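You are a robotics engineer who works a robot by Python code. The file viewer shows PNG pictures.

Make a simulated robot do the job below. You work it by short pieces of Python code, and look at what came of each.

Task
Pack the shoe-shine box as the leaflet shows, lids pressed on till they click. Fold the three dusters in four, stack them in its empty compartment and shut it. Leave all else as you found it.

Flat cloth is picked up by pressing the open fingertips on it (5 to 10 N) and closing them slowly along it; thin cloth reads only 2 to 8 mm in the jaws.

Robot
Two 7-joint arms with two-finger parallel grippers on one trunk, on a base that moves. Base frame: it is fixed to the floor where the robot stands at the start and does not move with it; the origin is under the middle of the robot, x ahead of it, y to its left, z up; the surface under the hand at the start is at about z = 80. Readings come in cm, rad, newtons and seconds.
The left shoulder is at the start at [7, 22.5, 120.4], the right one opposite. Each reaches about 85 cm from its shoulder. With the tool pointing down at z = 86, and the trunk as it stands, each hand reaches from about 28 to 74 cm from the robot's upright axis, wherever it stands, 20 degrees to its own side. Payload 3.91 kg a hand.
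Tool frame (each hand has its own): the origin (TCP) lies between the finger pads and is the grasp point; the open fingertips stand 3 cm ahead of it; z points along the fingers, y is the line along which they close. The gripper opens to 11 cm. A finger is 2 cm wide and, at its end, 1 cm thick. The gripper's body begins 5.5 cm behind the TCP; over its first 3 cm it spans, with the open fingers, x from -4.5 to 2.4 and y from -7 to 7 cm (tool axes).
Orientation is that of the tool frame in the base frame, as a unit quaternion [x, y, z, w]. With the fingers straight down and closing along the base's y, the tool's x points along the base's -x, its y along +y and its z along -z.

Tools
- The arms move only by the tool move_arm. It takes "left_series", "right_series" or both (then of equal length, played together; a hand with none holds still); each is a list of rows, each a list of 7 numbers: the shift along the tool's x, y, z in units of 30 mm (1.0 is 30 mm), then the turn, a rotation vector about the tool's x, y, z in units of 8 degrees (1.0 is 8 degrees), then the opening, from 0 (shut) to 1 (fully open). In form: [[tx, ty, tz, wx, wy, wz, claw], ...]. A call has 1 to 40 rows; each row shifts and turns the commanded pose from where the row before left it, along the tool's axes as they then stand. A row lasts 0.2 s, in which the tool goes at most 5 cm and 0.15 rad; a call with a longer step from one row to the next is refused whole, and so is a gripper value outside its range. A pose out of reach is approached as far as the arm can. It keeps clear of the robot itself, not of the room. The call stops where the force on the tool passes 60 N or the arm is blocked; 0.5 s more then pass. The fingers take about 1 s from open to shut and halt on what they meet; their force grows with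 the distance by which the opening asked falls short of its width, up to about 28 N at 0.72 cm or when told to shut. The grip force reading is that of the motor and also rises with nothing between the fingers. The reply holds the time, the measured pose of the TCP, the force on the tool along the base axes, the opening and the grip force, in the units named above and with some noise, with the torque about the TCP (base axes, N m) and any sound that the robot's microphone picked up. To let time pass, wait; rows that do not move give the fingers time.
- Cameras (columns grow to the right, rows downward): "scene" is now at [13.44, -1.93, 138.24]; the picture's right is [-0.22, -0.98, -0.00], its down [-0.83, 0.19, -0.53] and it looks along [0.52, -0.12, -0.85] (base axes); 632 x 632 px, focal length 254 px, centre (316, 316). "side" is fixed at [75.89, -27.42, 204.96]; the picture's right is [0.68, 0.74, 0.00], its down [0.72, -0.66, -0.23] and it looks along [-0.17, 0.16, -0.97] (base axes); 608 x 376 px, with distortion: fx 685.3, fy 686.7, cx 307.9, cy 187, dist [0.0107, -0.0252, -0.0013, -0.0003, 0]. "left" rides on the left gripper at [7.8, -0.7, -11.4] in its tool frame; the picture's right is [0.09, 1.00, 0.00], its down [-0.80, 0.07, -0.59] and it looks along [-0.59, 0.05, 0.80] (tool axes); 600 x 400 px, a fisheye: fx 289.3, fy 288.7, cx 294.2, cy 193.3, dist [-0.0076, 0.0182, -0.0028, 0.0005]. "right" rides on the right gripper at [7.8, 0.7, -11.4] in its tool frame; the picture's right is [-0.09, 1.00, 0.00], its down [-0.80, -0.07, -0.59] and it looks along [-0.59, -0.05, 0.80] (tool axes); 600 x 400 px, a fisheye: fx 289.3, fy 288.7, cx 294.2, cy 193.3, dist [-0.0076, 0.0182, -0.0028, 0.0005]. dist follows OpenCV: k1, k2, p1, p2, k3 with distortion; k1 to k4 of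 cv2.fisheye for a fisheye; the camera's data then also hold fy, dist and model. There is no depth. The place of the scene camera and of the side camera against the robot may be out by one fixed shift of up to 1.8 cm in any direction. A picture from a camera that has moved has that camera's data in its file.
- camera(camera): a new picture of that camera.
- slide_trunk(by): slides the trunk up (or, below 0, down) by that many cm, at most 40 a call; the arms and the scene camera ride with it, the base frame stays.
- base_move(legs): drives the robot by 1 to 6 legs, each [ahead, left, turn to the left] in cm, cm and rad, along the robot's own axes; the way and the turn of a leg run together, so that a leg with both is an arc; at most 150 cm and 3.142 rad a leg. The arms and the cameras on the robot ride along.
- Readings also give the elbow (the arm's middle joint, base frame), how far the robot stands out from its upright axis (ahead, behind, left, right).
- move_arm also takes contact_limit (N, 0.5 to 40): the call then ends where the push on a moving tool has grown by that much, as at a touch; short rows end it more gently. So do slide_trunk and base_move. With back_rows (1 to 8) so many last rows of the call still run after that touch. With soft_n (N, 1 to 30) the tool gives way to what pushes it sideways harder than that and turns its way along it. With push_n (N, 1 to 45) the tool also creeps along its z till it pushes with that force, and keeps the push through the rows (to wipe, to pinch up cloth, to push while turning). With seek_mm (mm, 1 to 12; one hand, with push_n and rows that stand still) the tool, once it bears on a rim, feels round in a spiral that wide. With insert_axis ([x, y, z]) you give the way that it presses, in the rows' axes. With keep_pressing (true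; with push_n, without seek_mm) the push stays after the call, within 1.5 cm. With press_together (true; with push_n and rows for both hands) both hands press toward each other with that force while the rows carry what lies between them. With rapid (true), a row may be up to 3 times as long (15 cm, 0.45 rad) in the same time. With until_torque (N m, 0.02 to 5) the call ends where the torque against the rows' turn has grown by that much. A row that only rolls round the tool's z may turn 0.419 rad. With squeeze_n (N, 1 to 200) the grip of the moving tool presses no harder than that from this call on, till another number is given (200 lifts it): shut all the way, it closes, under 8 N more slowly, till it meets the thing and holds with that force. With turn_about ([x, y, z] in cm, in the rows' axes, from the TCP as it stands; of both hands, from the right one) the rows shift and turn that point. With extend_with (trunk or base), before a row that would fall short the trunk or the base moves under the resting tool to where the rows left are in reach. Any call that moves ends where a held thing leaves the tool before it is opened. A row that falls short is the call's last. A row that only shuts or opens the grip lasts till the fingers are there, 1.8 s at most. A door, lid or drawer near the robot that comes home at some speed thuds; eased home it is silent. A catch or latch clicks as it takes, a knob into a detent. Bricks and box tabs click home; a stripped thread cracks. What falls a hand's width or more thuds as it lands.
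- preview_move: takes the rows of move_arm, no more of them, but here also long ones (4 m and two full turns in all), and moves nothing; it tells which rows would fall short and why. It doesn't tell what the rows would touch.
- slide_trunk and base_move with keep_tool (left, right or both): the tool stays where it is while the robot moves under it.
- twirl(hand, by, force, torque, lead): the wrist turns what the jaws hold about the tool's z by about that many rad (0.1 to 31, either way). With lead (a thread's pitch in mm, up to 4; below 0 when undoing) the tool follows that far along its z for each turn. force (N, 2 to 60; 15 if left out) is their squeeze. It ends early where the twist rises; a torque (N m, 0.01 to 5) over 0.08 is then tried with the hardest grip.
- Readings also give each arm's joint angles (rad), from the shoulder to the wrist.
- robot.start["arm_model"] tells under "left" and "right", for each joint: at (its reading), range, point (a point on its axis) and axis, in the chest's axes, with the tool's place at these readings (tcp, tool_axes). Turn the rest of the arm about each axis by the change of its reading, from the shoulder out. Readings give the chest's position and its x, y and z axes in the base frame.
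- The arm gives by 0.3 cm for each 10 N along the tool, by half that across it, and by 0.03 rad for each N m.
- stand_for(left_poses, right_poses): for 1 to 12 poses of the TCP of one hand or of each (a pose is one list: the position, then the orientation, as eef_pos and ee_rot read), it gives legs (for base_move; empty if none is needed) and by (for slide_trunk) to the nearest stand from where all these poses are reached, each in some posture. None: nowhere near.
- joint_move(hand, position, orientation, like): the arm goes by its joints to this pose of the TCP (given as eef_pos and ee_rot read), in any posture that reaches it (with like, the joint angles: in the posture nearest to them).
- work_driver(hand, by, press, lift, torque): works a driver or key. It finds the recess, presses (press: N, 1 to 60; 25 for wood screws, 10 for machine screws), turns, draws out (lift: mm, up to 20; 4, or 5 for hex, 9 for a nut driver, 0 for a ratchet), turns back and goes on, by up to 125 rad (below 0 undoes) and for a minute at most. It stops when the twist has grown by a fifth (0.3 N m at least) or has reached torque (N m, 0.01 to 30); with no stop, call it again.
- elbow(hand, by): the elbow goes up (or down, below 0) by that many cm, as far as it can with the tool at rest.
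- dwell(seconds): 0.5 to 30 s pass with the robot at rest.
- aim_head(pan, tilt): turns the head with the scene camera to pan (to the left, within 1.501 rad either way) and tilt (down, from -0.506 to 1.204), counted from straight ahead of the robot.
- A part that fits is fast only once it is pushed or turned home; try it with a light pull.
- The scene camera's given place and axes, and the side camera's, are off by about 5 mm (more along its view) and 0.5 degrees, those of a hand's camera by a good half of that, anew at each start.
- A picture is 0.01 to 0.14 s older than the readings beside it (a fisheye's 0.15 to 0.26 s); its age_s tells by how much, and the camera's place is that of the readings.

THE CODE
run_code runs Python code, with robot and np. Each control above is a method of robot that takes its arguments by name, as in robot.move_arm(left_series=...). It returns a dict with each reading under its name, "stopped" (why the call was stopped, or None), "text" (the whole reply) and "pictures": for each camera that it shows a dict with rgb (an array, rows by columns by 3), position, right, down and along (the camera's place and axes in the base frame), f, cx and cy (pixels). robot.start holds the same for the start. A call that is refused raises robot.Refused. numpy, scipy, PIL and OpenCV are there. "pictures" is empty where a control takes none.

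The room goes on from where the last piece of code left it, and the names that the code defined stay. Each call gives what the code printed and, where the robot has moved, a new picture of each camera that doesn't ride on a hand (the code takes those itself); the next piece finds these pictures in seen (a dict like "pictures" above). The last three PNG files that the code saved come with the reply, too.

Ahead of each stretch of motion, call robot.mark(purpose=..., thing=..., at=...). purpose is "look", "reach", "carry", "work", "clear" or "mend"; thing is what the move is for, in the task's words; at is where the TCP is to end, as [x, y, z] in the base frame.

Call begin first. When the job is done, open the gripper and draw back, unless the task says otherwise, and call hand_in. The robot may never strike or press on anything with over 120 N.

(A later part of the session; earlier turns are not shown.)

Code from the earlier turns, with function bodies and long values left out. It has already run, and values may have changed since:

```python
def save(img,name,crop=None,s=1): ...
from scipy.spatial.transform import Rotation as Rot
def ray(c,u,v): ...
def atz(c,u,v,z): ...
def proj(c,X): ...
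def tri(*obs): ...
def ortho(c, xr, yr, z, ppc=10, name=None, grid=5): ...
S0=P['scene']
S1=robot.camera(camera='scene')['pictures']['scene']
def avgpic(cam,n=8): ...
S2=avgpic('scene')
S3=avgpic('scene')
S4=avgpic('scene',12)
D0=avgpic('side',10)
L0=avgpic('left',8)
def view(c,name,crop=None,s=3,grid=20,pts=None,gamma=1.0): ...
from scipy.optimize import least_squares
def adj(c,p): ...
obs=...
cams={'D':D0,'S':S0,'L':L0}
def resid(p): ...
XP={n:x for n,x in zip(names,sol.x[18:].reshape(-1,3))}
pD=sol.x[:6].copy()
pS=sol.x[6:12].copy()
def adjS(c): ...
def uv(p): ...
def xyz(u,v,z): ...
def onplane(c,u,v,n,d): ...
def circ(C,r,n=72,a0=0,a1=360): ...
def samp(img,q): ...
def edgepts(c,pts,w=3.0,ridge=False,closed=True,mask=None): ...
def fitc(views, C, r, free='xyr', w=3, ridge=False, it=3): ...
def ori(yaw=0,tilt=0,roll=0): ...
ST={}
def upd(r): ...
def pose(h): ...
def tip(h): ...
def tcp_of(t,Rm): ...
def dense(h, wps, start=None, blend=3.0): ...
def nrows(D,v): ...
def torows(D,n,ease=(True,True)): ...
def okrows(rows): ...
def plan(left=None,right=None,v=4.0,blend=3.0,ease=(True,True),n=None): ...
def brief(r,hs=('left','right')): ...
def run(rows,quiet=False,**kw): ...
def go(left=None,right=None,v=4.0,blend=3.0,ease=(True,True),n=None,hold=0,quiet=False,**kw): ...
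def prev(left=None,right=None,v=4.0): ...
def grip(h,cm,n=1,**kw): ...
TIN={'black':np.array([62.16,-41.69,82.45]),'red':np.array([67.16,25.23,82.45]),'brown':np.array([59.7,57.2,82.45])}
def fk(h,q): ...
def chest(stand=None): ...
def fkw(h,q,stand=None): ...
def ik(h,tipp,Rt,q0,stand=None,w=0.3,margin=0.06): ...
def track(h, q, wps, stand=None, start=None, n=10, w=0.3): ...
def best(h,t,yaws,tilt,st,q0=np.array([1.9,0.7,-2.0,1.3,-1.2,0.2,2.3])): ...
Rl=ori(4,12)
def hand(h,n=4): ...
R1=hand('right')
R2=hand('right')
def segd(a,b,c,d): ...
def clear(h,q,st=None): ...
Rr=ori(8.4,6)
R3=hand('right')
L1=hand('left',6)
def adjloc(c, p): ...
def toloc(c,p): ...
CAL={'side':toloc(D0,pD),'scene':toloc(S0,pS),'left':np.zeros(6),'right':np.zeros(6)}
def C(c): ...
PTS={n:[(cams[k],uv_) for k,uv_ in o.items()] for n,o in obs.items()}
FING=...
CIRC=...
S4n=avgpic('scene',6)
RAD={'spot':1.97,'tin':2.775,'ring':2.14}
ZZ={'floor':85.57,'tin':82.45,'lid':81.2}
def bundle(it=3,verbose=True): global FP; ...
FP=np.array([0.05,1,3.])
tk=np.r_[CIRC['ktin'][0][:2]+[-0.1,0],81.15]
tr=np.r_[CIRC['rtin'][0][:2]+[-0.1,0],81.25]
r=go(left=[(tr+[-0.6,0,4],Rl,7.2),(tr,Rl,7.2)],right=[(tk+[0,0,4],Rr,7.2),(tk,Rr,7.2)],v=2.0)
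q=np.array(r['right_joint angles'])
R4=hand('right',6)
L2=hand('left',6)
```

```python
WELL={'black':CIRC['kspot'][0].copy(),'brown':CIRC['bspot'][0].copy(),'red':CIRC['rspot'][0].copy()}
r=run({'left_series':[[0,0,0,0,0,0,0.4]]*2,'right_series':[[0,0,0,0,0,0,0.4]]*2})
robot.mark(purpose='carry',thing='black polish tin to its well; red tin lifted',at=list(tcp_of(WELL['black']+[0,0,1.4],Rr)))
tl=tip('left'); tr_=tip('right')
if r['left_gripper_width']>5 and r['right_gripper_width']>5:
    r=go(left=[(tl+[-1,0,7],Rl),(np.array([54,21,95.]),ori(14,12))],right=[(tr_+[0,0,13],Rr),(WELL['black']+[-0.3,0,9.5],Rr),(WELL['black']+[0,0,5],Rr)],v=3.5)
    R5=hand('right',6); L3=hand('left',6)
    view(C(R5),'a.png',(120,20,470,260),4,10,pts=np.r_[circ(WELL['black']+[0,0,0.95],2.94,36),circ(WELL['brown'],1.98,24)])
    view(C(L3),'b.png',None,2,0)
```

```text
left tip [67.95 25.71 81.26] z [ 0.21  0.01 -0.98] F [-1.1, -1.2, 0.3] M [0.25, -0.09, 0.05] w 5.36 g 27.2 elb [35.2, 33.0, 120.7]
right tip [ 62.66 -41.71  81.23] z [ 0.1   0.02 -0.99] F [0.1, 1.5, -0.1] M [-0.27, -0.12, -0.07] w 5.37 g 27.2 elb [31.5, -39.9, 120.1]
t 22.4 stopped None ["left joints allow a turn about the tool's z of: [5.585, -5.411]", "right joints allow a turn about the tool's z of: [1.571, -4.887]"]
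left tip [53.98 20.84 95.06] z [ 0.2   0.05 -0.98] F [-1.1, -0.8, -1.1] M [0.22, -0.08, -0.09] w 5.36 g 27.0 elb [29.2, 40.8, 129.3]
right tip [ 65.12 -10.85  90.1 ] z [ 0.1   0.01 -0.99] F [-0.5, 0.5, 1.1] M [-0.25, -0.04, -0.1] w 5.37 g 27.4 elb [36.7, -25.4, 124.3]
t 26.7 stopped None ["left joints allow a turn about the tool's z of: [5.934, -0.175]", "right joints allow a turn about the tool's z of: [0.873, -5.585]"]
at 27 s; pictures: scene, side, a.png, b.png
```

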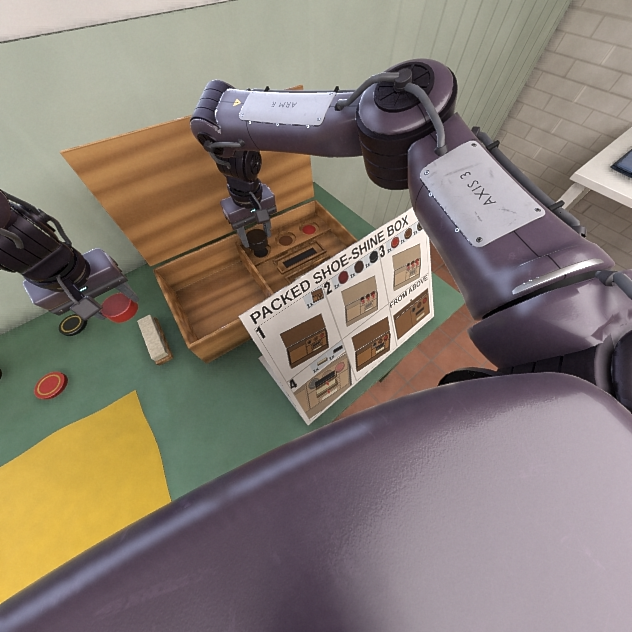

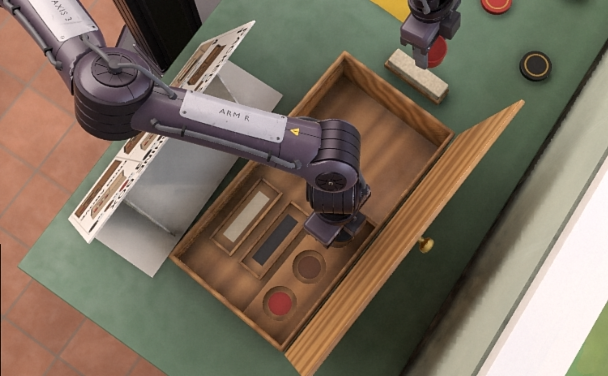

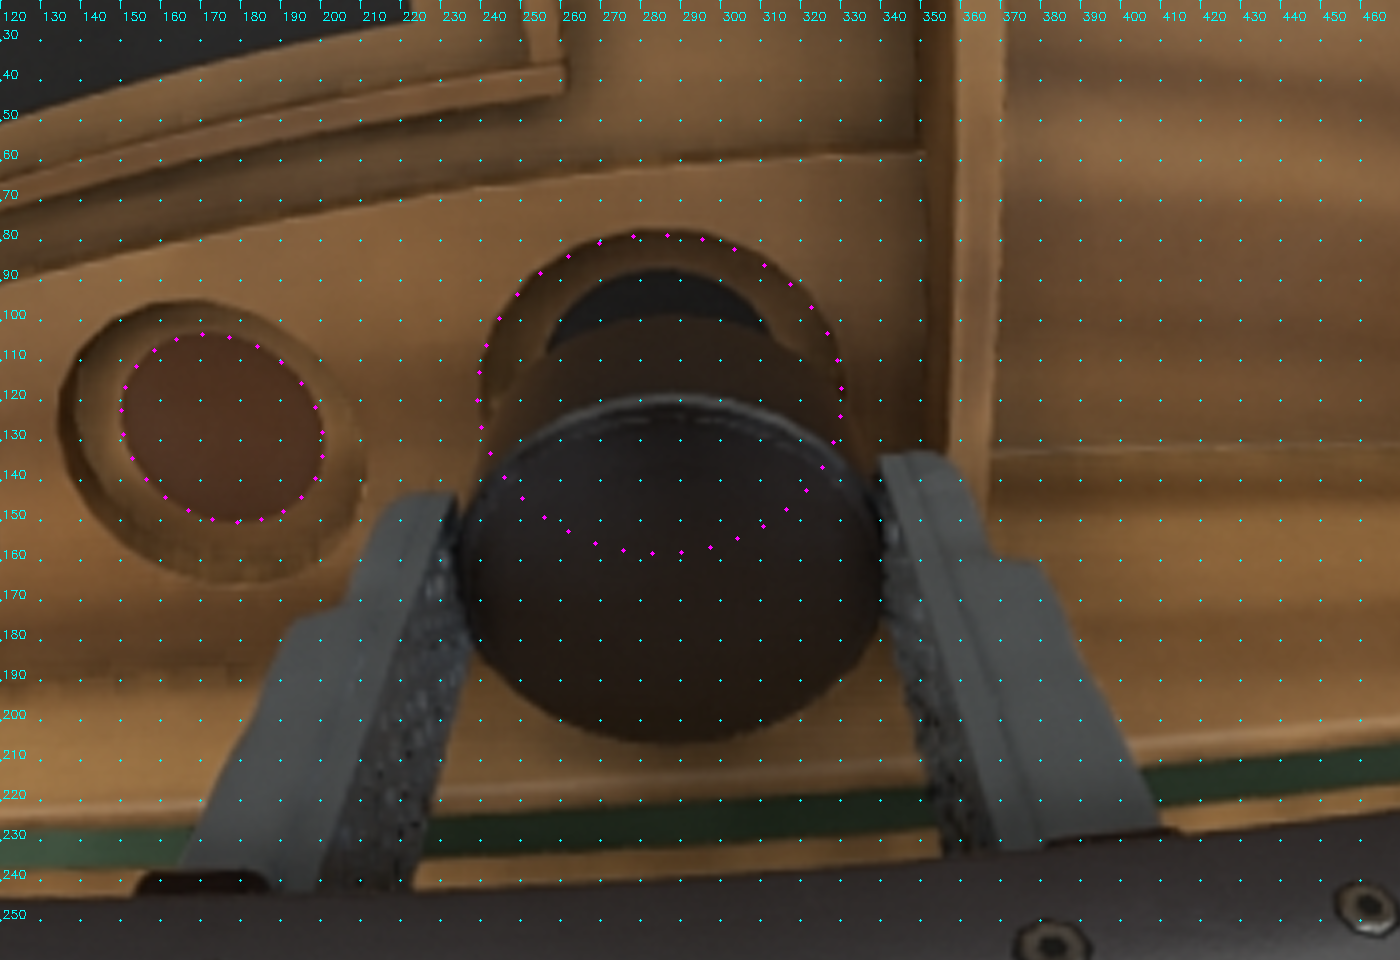

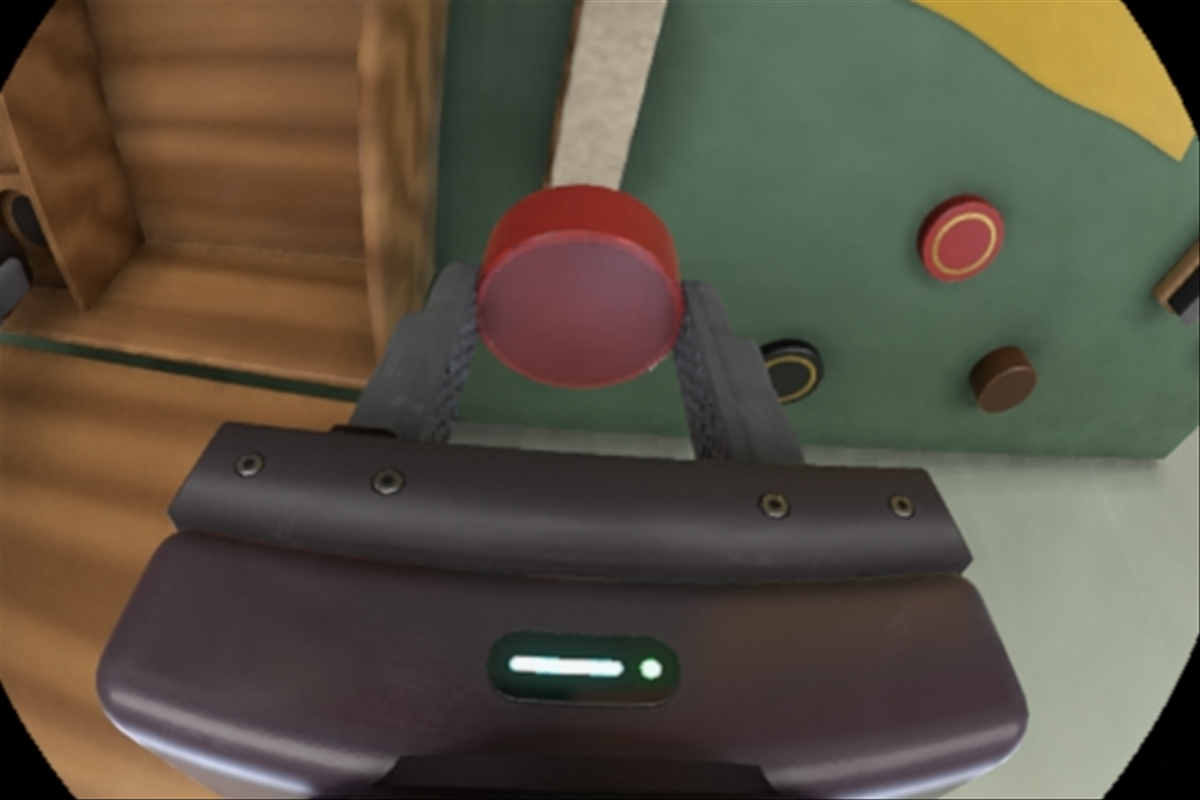

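```python
c=C(R5)
print('brown',fitc([(c,0,360)],WELL['brown'],1.98,'xy',2),fitc([(c,0,360)],WELL['brown'],1.98,'xyz',2),WELL['brown'])
print('black',fitc([(c,140,240)],WELL['black'],1.98,'xy',2),WELL['black'])
print('bwell',fitc([(c,-120,-40),(c,120,240)],WELL['brown']+[0,0,1],2.95,'zr',3))
print('kwell',fitc([(c,110,270)],WELL['black']+[0,0,1],2.95,'xyr',3))
t=tip('right'); print(t)
print('tin top',fitc([(c,-65,85)],t+[0.15,0,1.0],2.743,'xy',3),fitc([(c,-65,85),(c,150,230)],t+[0.15,0,1.0],2.743,'xyz',2))
print('tin bottom',fitc([(c,150,230)],t+[0.15,0,-1.43],2.743,'xy',3))
```

```text
brown (array([ 66.41, -19.01,  85.25,   1.98]), 0.19, 72) (array([ 66.34, -18.95,  85.37,   1.98]), 0.19, 72) [ 66.43 -19.02  85.25]
black (array([ 65.23, -11.06,  85.25,   1.98]), 0.2, 72) [ 65.27 -11.08  85.25]
bwell (array([ 66.43, -19.02,  85.96,   2.97]), 0.2, 144)
kwell (array([ 65.15, -11.04,  86.25,   2.94]), 0.2, 72)
[ 65.12 -10.85  90.1 ]
tin top (array([ 65.28, -10.84,  91.1 ,   2.74]), 0.28, 72) (array([ 65.14, -10.84,  91.23,   2.74]), 0.2, 138)
tin bottom (array([ 65.29, -10.84,  88.67,   2.74]), 0.19, 68)
at 27 s; pictures: none, as the robot has not moved
```

```python
def down(h,xy,z1,z2,Rt,lim=8,step=0.5):
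    # comes over the spot, then feels its way down
    r=go(**{h:[(np.r_[xy,z1],Rt)]},v=1.2,quiet=True)
    t=tip(h); print('over',t,'err',t[:2]-xy)
    r=go(**{h:[(np.r_[xy,t[2]-0.2],Rt),(np.r_[xy,z2],Rt)]},v=step,blend=0.05,contact_limit=lim)
    return r
r=down('right',np.array([65.07,-11.07]),88.1,86.45,Rr)
R6=hand('right',4); view(C(R6),'a.png',(120,20,470,260),4,10,pts=np.r_[circ(WELL['black']+[0,0,0.8],2.94,36)])
```

```text
over [ 65.09 -11.26  88.07] err [ 0.02 -0.19]
right tip [ 65.1  -11.08  86.63] z [ 0.11  0.02 -0.99] F [0.4, 1.3, 4.7] M [-0.25, -0.07, -0.1] w 5.37 g 27.1 elb [36.8, -25.5, 122.7]
t 29.8 stopped None ["right joints allow a turn about the tool's z of: [1.047, -5.585]"]
at 30 s; pictures: scene, side, a.png
```

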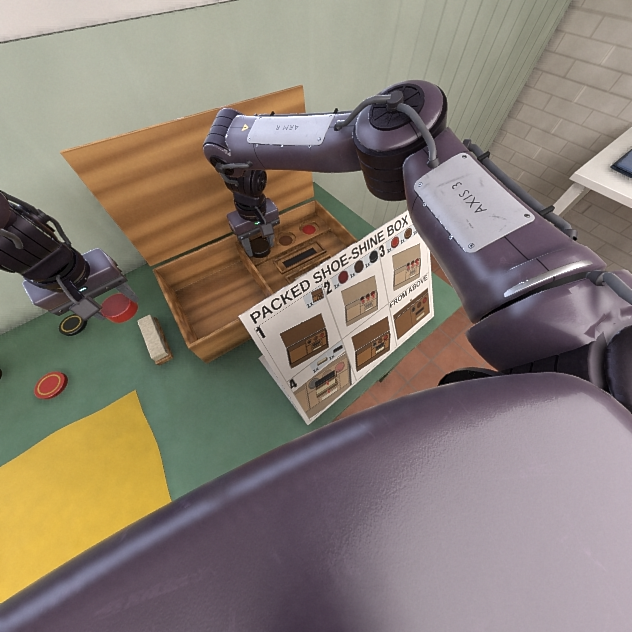

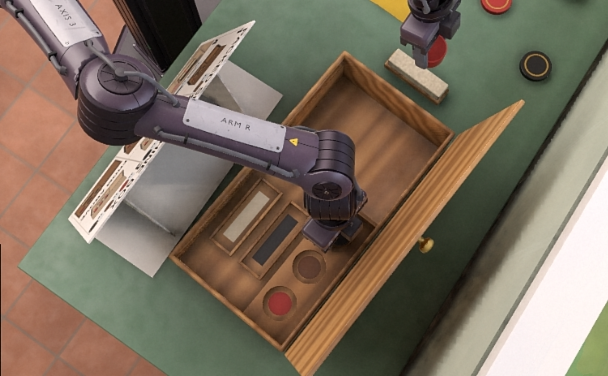

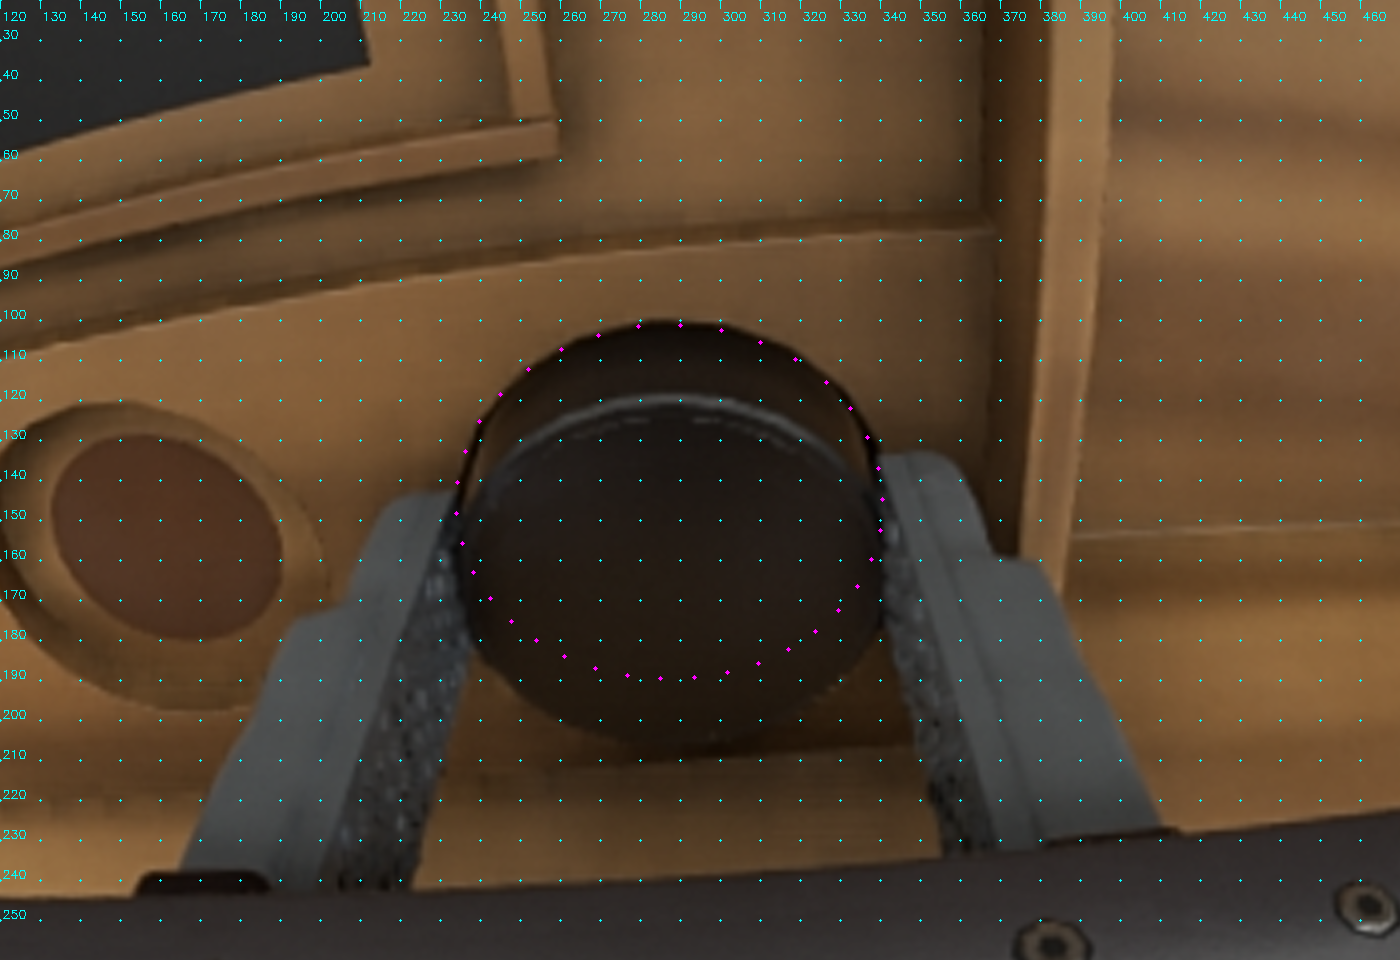

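```python
print('white table corner',atz(C(S3),321,232,75))
robot.mark(purpose='clear',thing='black polish tin',at=[48,-48,113])
grip('right',6.2,quiet=True)
t=tip('right')
wr=[(t+[-0.3,0,9],Rr,6.2),(np.array([58,-32,104.]),ori(4,12),7),(np.array([48,-48,110.]),ori(0,20),8)]
prev(right=wr)
r=go(right=wr,v=4)
def drive(x,y,hd,**kw):
    x0,y0,h0=ST['robot x, y, heading']; th=np.radians(hd)-h0
    a=h0+th/2; d=np.array([[np.cos(a),np.sin(a)],[-np.sin(a),np.cos(a)]])@np.array([x-x0,y-y0])/np.sinc(th/2/np.pi)
    r=upd(robot.base_move(legs=[[float(d[0]),float(d[1]),float(th)]],**kw)); brief(r); print(r['robot x, y, heading'],r['chest position']); return r
```

```text
white table corner [  59.08 -144.45   75.  ]
16 right hand would fall short: row 15, 16 (row 15: joint 3, 5 at its end (1 is at the shoulder); short by 0.9 cm and 0.0 rad; another posture of the arm reaches the last pose; with extend_with the robot looks for a place from which the rows are in reach)
right tip [ 49.19 -46.42 109.06] z [ 0.32  0.01 -0.95] F [-0.2, 2.3, -1.0] M [-0.24, -0.06, -0.18] w 7.85 g 0.0 elb [11.6, -50.7, 129.7]
t 35.2 stopped None ['right hand out of reach, approached as far as the arm can: row 15 (row 15: joint 3, 5 at its end (1 is at the shoulder); short by 0.9 cm and 0.0 rad)', "right joints allow a turn about the tool's z of: [1.047, -4.887]"]
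at 35 s; pictures: scene, side
```

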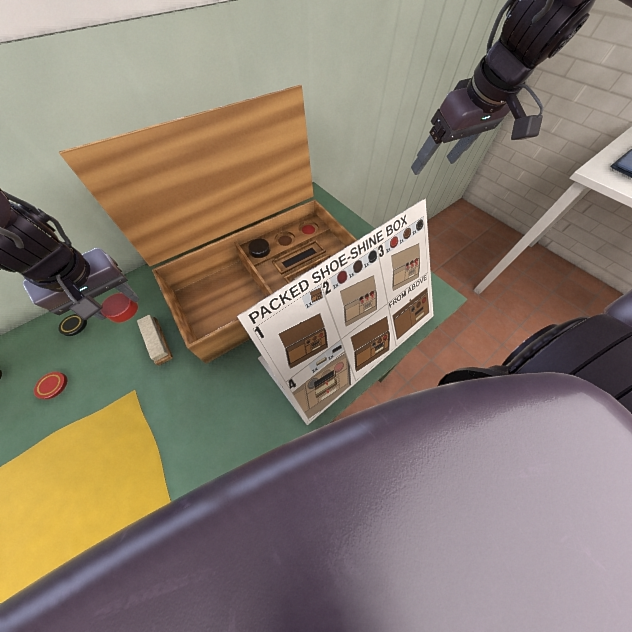

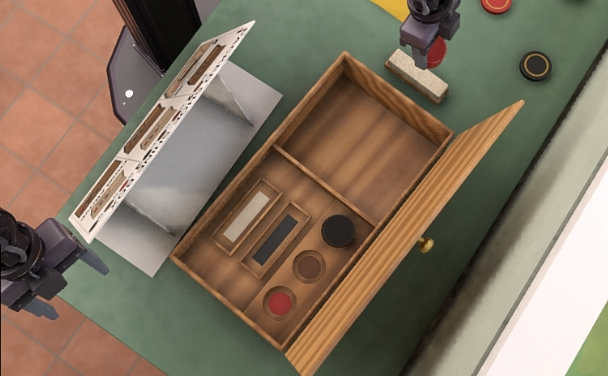

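```python
_go=go
def go(left=None,right=None,v=4.0,blend=3.0,ease=(True,True),n=None,hold=0,quiet=False,check=True,**kw):
    rows=plan(left,right,v,blend,ease,n)
    for k in rows: rows[k]+= [[0,0,0,0,0,0,rows[k][-1][6]]]*hold
    if check:
        p=robot.preview_move(**{k:x[:40] for k,x in rows.items()})
        if 'every row is in reach' not in p['text']: raise RuntimeError(p['text'])
    return run(rows,quiet,**kw)
robot.mark(purpose='carry',thing='red polish tin to its well',at=list(WELL['red']+[0,0,4.4]))
r=drive(2.3,-3.6,-38)
r=upd(robot.aim_head(pan=0.75,tilt=0.95))
L4=hand('left',4); view(C(L4),'a.png',None,2,0,pts=np.r_[circ(WELL['red'],1.98,24),circ(WELL['brown'],1.98,24)])
```

```text
left tip [ 57.66 -19.66  95.05] z [ 0.19 -0.08 -0.98] F [0.5, -0.9, 0.2] M [0.14, -0.01, -0.12] w 5.36 g 27.0 elb [50.0, 11.2, 129.2]
right tip [ 13.26 -70.22 109.12] z [ 0.26 -0.19 -0.95] F [0.5, 1.6, -1.4] M [-0.29, 0.03, -0.07] w 7.85 g 0.1 elb [-19.3, -51.0, 129.7]
t 37.5 stopped None []
[1.94, -3.42, -0.648] [2.44, -3.95, 120.37]
at 39 s; pictures: scene, side, a.png
```

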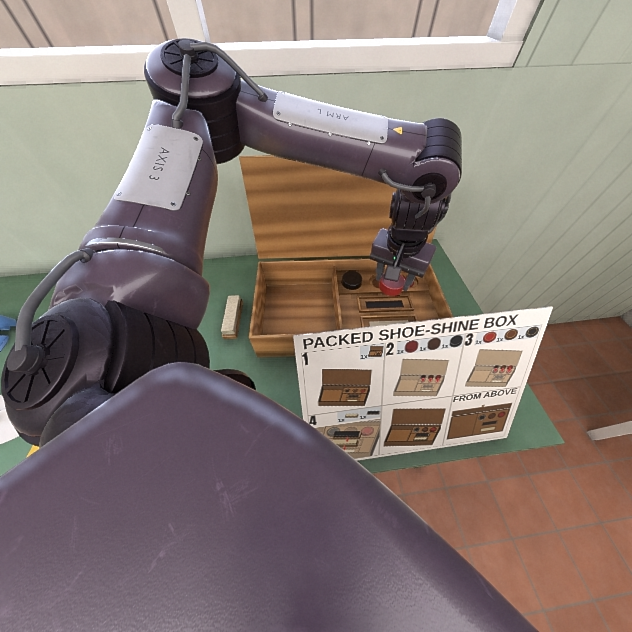

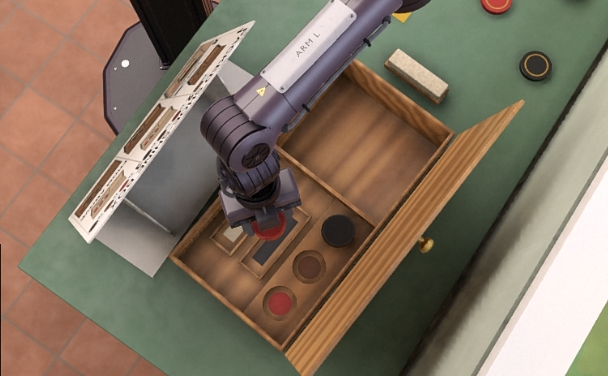

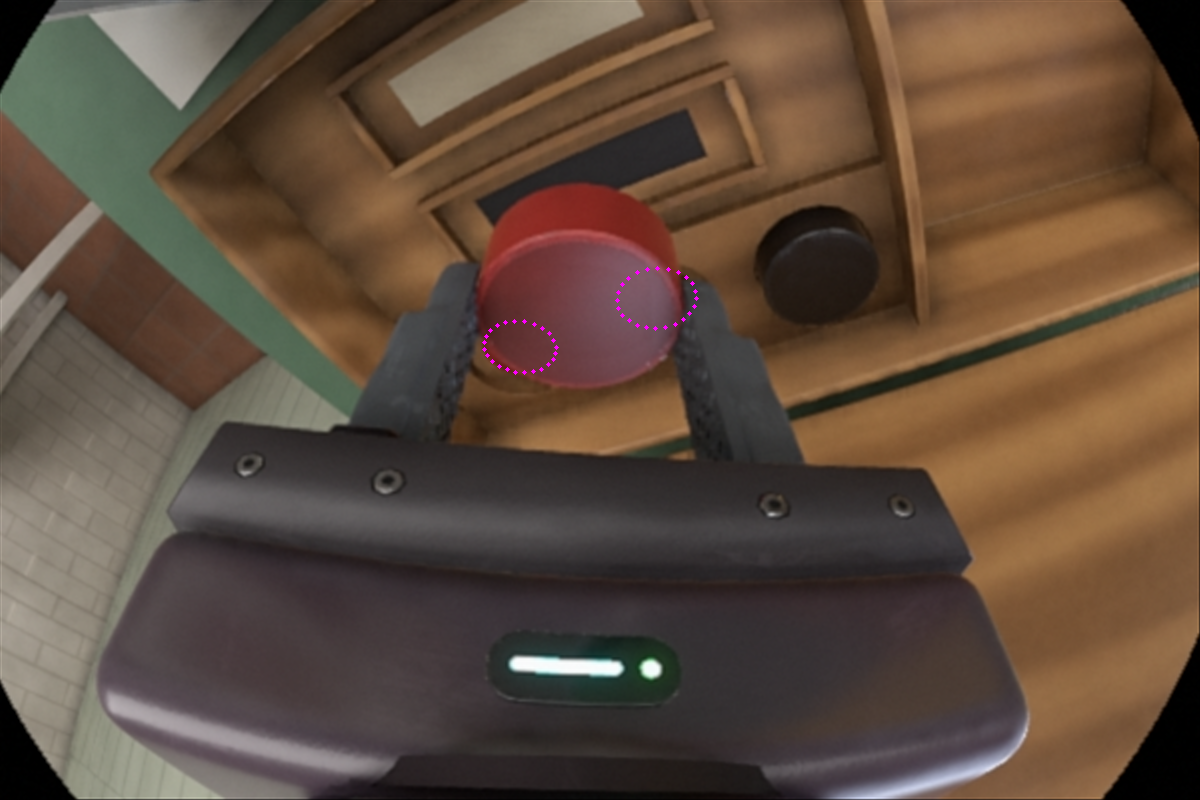

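```python
Rp=ori(-2,12)
r=go(left=[(WELL['red']+[-0.5,0.5,9],Rp),(WELL['red']+[0,0,5],Rp)],v=3)
print(r['left_joint angles'])
L5=hand('left',6); c=C(L5); t=tip('left')
view(c,'a.png',(120,20,470,260),4,10,pts=np.r_[circ(WELL['red']+[0,0,0.8],2.96,36),circ(WELL['brown'],1.98,24)])
print('brown',fitc([(c,0,360)],WELL['brown'],1.98,'xy',4),fitc([(c,0,360)],WELL['brown'],1.98,'xyz',4),WELL['brown'])
print('red',fitc([(c,135,225)],WELL['red'],1.98,'xy',4),WELL['red'])
print('rwell',fitc([(c,100,260)],WELL['red']+[0,0,0.8],2.96,'xy',4))
print('tin top',fitc([(c,-70,70)],t+[-0.1,0,0.95],2.743,'xy',3))
print('tin bottom',fitc([(c,140,220)],t+[-0.1,0,-1.5],2.743,'xy',3))
S5=avgpic('scene'); S5['h']='scene'; view(S5,'b.png',(0,250,200,500),4,0)
```

```text
left tip [ 67.77 -26.78  90.22] z [ 0.21 -0.01 -0.98] F [-1.9, 0.3, 1.3] M [0.04, -0.3, -0.03] w 5.36 g 27.5 elb [48.9, -0.7, 125.1]
t 42.0 stopped None ["left joints allow a turn about the tool's z of: [6.109, -0.175]"]
[1.766, 0.332, -2.058, 1.004, -1.243, 0.178, 2.88]
brown (array([ 66.55, -18.8 ,  85.25,   1.98]), 0.21, 72) (array([ 66.48, -18.86,  85.38,   1.98]), 0.19, 72) [ 66.43 -19.02  85.25]
red (array([ 67.72, -26.74,  85.25,   1.98]), 0.2, 72) [ 67.6  -26.93  85.25]
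rwell (array([ 67.69, -26.73,  86.05,   2.96]), 0.21, 72)
tin top (array([ 67.53, -26.81,  91.17,   2.74]), 0.23, 67)
tin bottom (array([ 67.57, -26.8 ,  88.72,   2.74]), 0.2, 71)
at 42 s; pictures: scene, side, a.png, b.png
```

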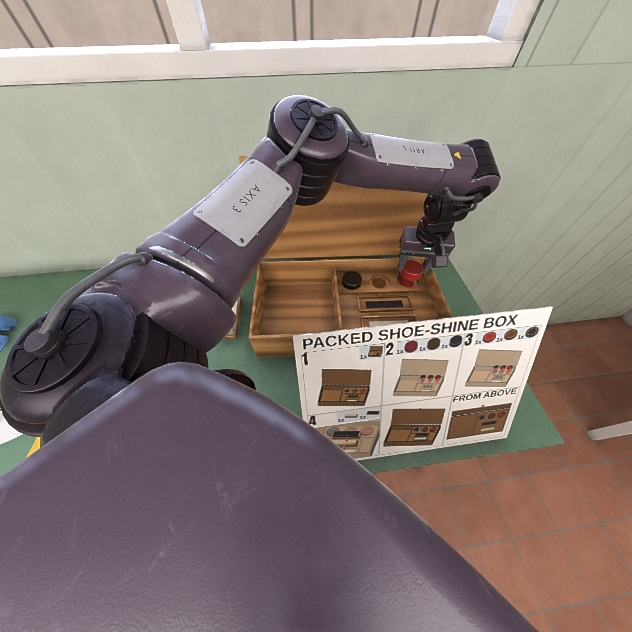

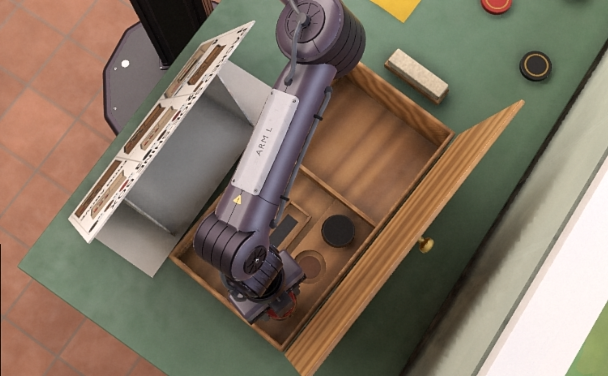

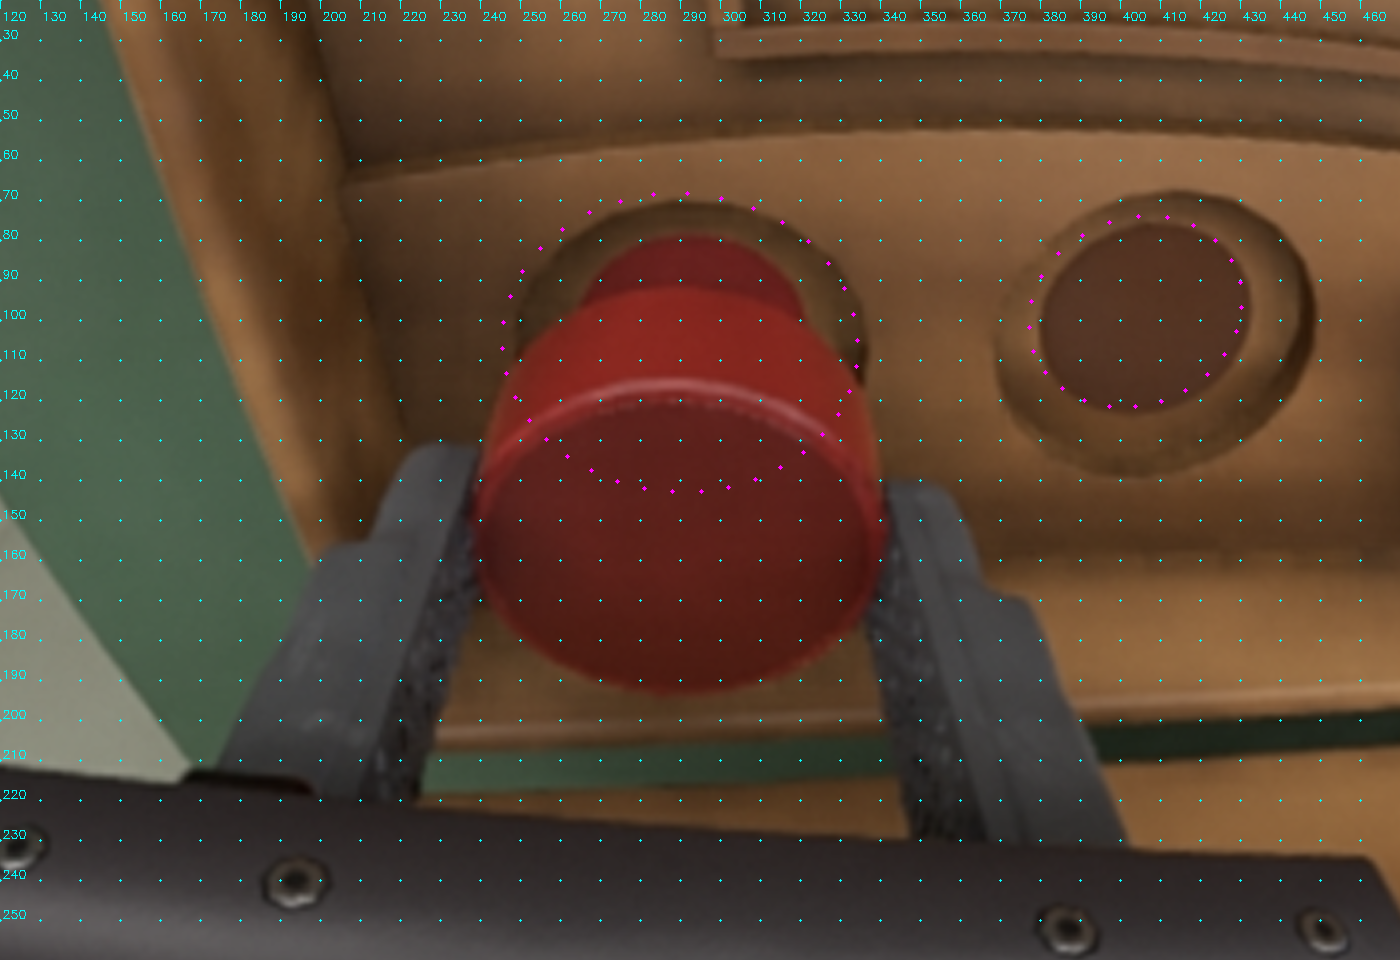

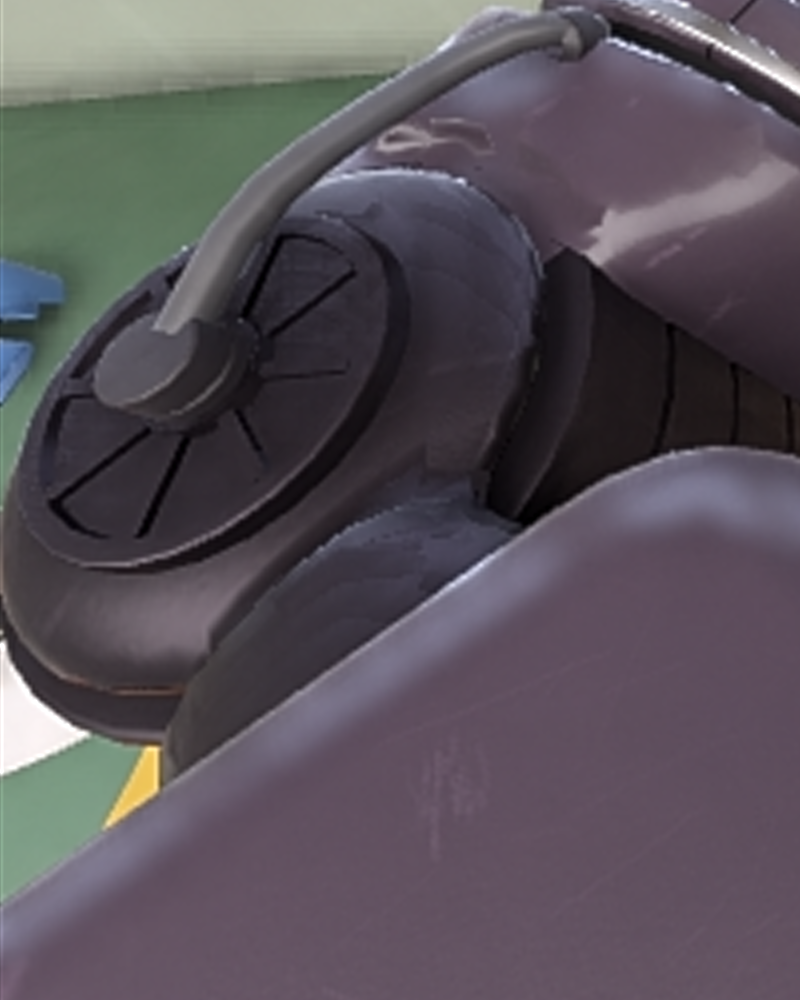

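```python
r=down('left',np.array([67.9,-26.72]),88.1,86.5,Rp)
L6=hand('left',4); view(C(L6),'a.png',(120,20,470,260),3,0)
r=upd(robot.aim_head(pan=1.5,tilt=0.85))
S6=avgpic('scene'); S6['h']='scene'; view(S6,'b.png',(0,150,450,520),3,0)
ortho(C(S6),(-15,85),(0,110),79.8,9,'c.png');
```

```text
over [ 67.87 -26.65  88.06] err [-0.03  0.07]
left tip [ 67.9  -26.79  86.67] z [ 0.21 -0.01 -0.98] F [-1.1, -0.1, 3.5] M [0.19, -0.03, -0.08] w 5.36 g 27.2 elb [49.0, -1.4, 123.0]
t 44.2 stopped None ["left joints allow a turn about the tool's z of: [6.109, -0.175]"]
at 46 s; pictures: scene, side, a.png, b.png, c.png
```

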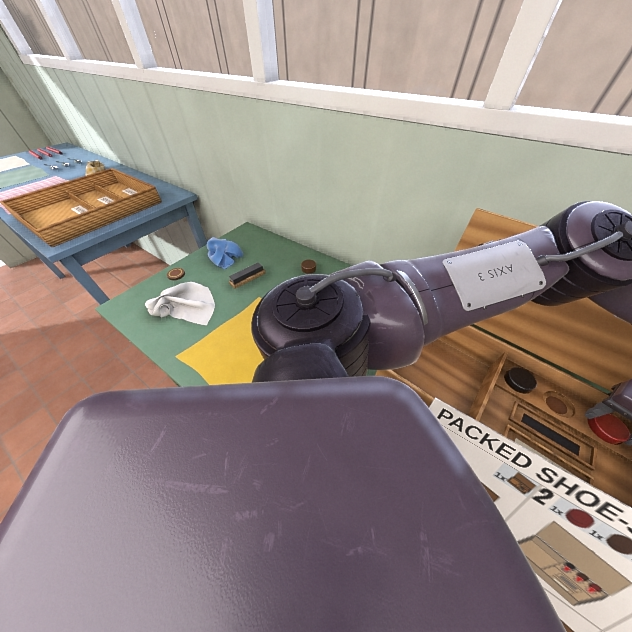

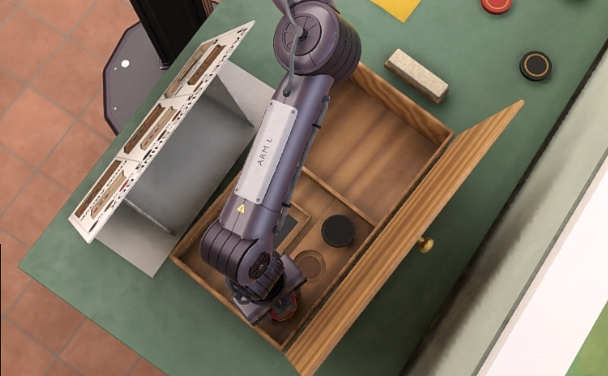

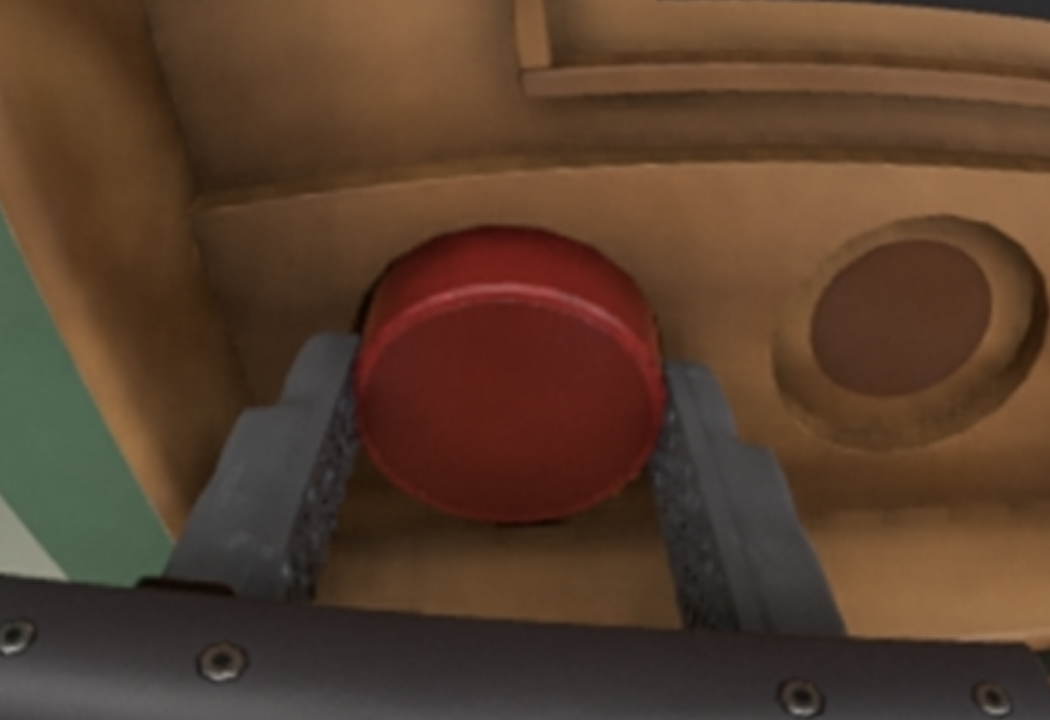

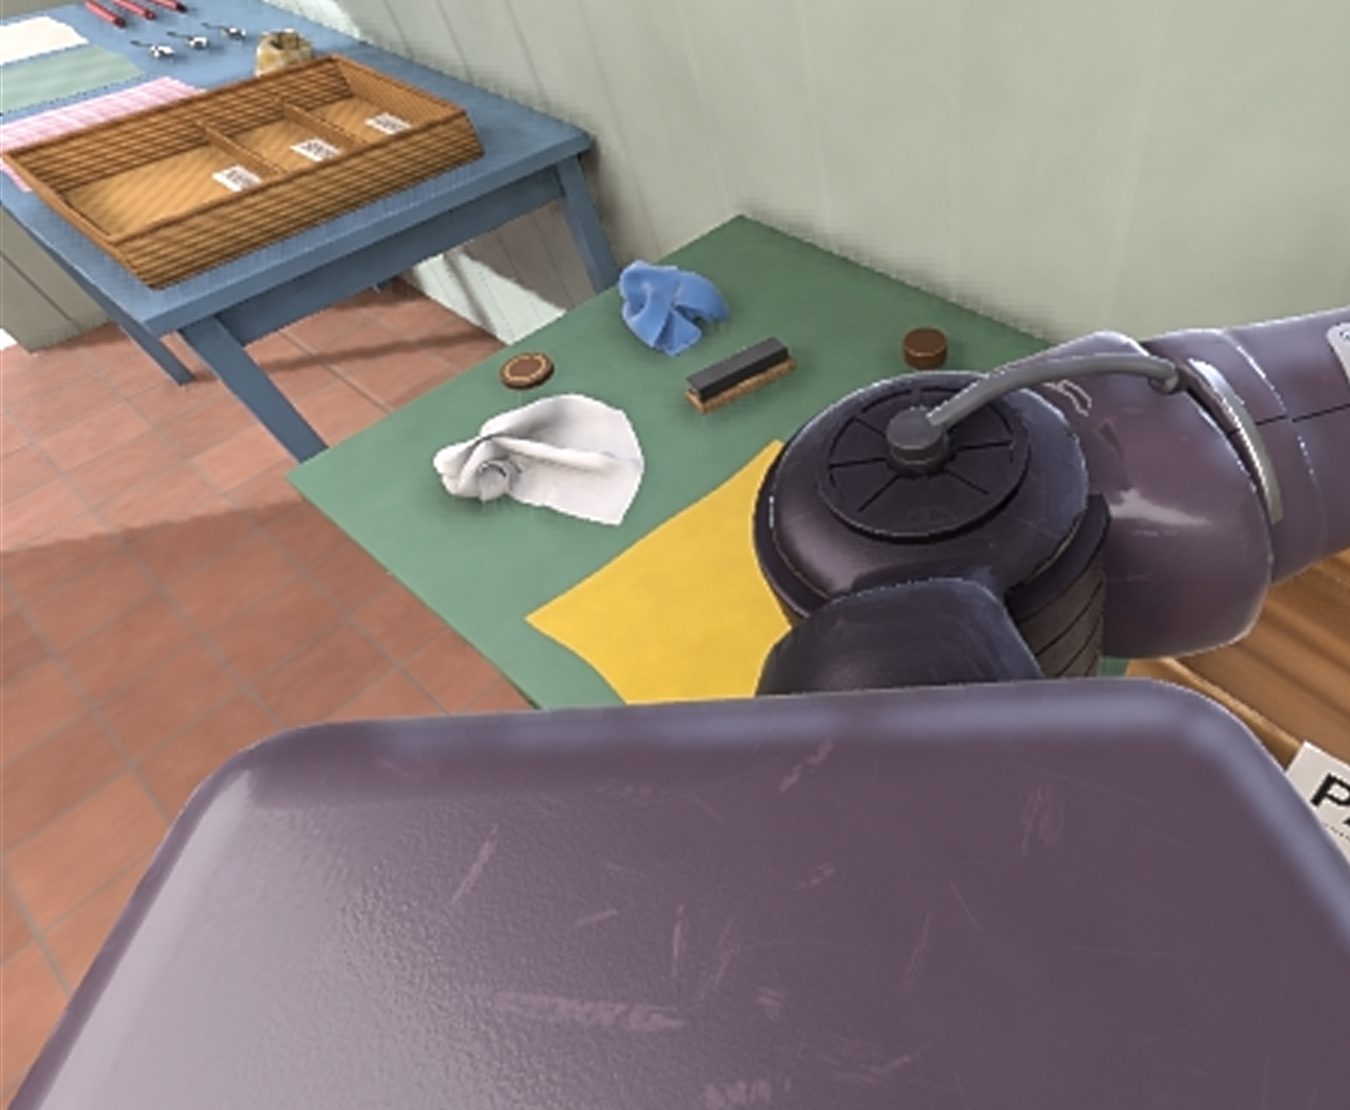

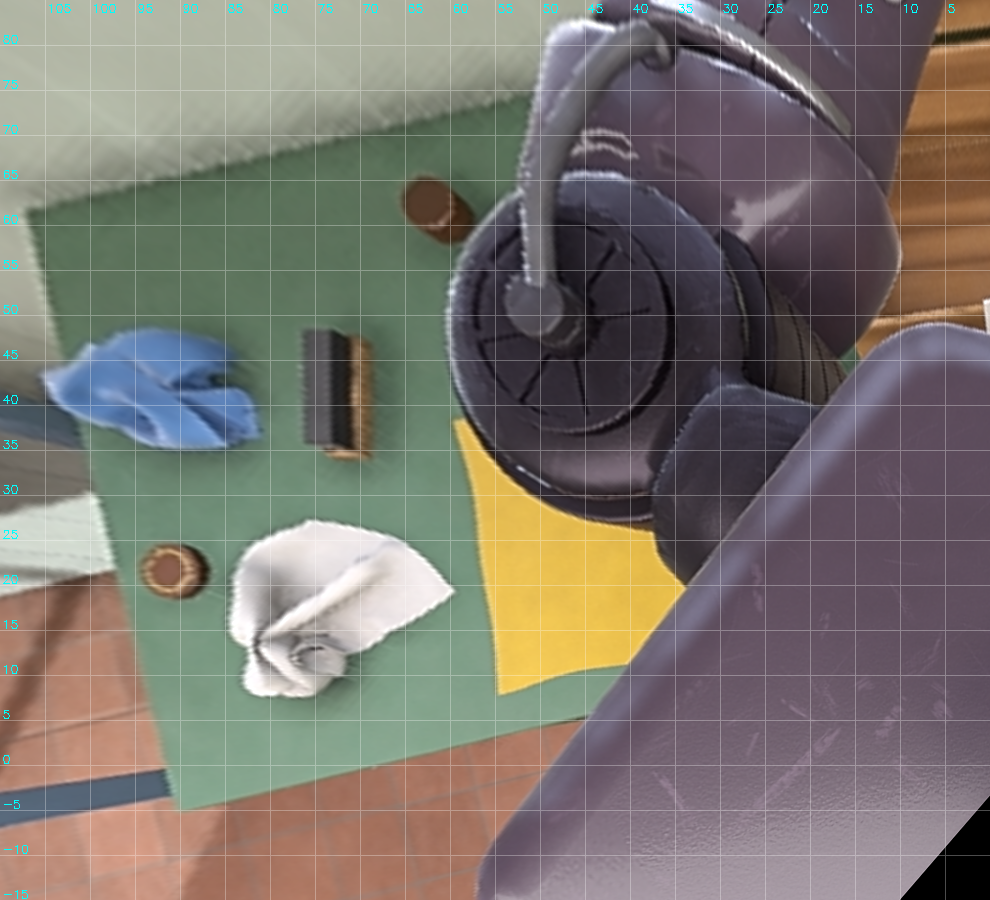

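```python
print(fitc([(C(L1),-60,110),(C(L3),-60,110),(C(L0),-60,110)],np.array([60,57.6,82.2]),2.743,'xy',4))
TIN['brown']=fitc([(C(L1),-60,110),(C(L3),-60,110),(C(L0),-60,110)],np.array([60,57.6,82.2]),2.743,'xy',4)[0][:3]
robot.mark(purpose='clear',thing='red polish tin',at=list(tip('left')+[0,0,11]))
grip('left',6.3,quiet=True)
robot.mark(purpose='reach',thing='brown polish tin',at=list(TIN['brown']+[0,0,2]))
t=tip('left'); Rb=ori(45,12)
wl=[(t+[-0.5,0.3,8],Rp,6.3),(np.array([58,0,96.]),ori(0,12),7.5),(np.array([57,45,93.]),ori(38,12),7.5),(TIN['brown']+[-0.7,-0.7,6],Rb,7.5)]
r=go(left=wl,v=4.5,blend=8)
L7=hand('left',6); c=C(L7)
f=fitc([(c,-55,145)],TIN['brown'],2.743,'xy',6); print(f, fitc([(c,175,275)],np.r_[f[0][:2],79.75],2.743,'z',4))
view(c,'a.png',None,2,0,pts=circ(f[0][:3],2.743,24))
```

```text
(array([60.07, 58.11, 82.2 ,  2.74]), 0.2, 216)
Traceback (most recent call last):
  File "code30", line 9, in <module>
    r=go(left=wl,v=4.5,blend=8)
  File "code27", line 8, in go
    if 'every row is in reach' not in p['text']: raise RuntimeError(p['text'])
                                                 ^^^^^^^^^^^^^^^^^^^^^^^^^^^^^
RuntimeError: left hand would fall short: row 11, 12, 13, 14, 15, 16, 17, 18, 19, 20, 21 (row 11: joint 3, 5 at its end (1 is at the shoulder); short by 4.0 cm and 0.052 rad; another posture of the arm reaches the last pose; with extend_with the robot looks for a place from which the rows are in reach)
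at 47 s; pictures: scene, side
```

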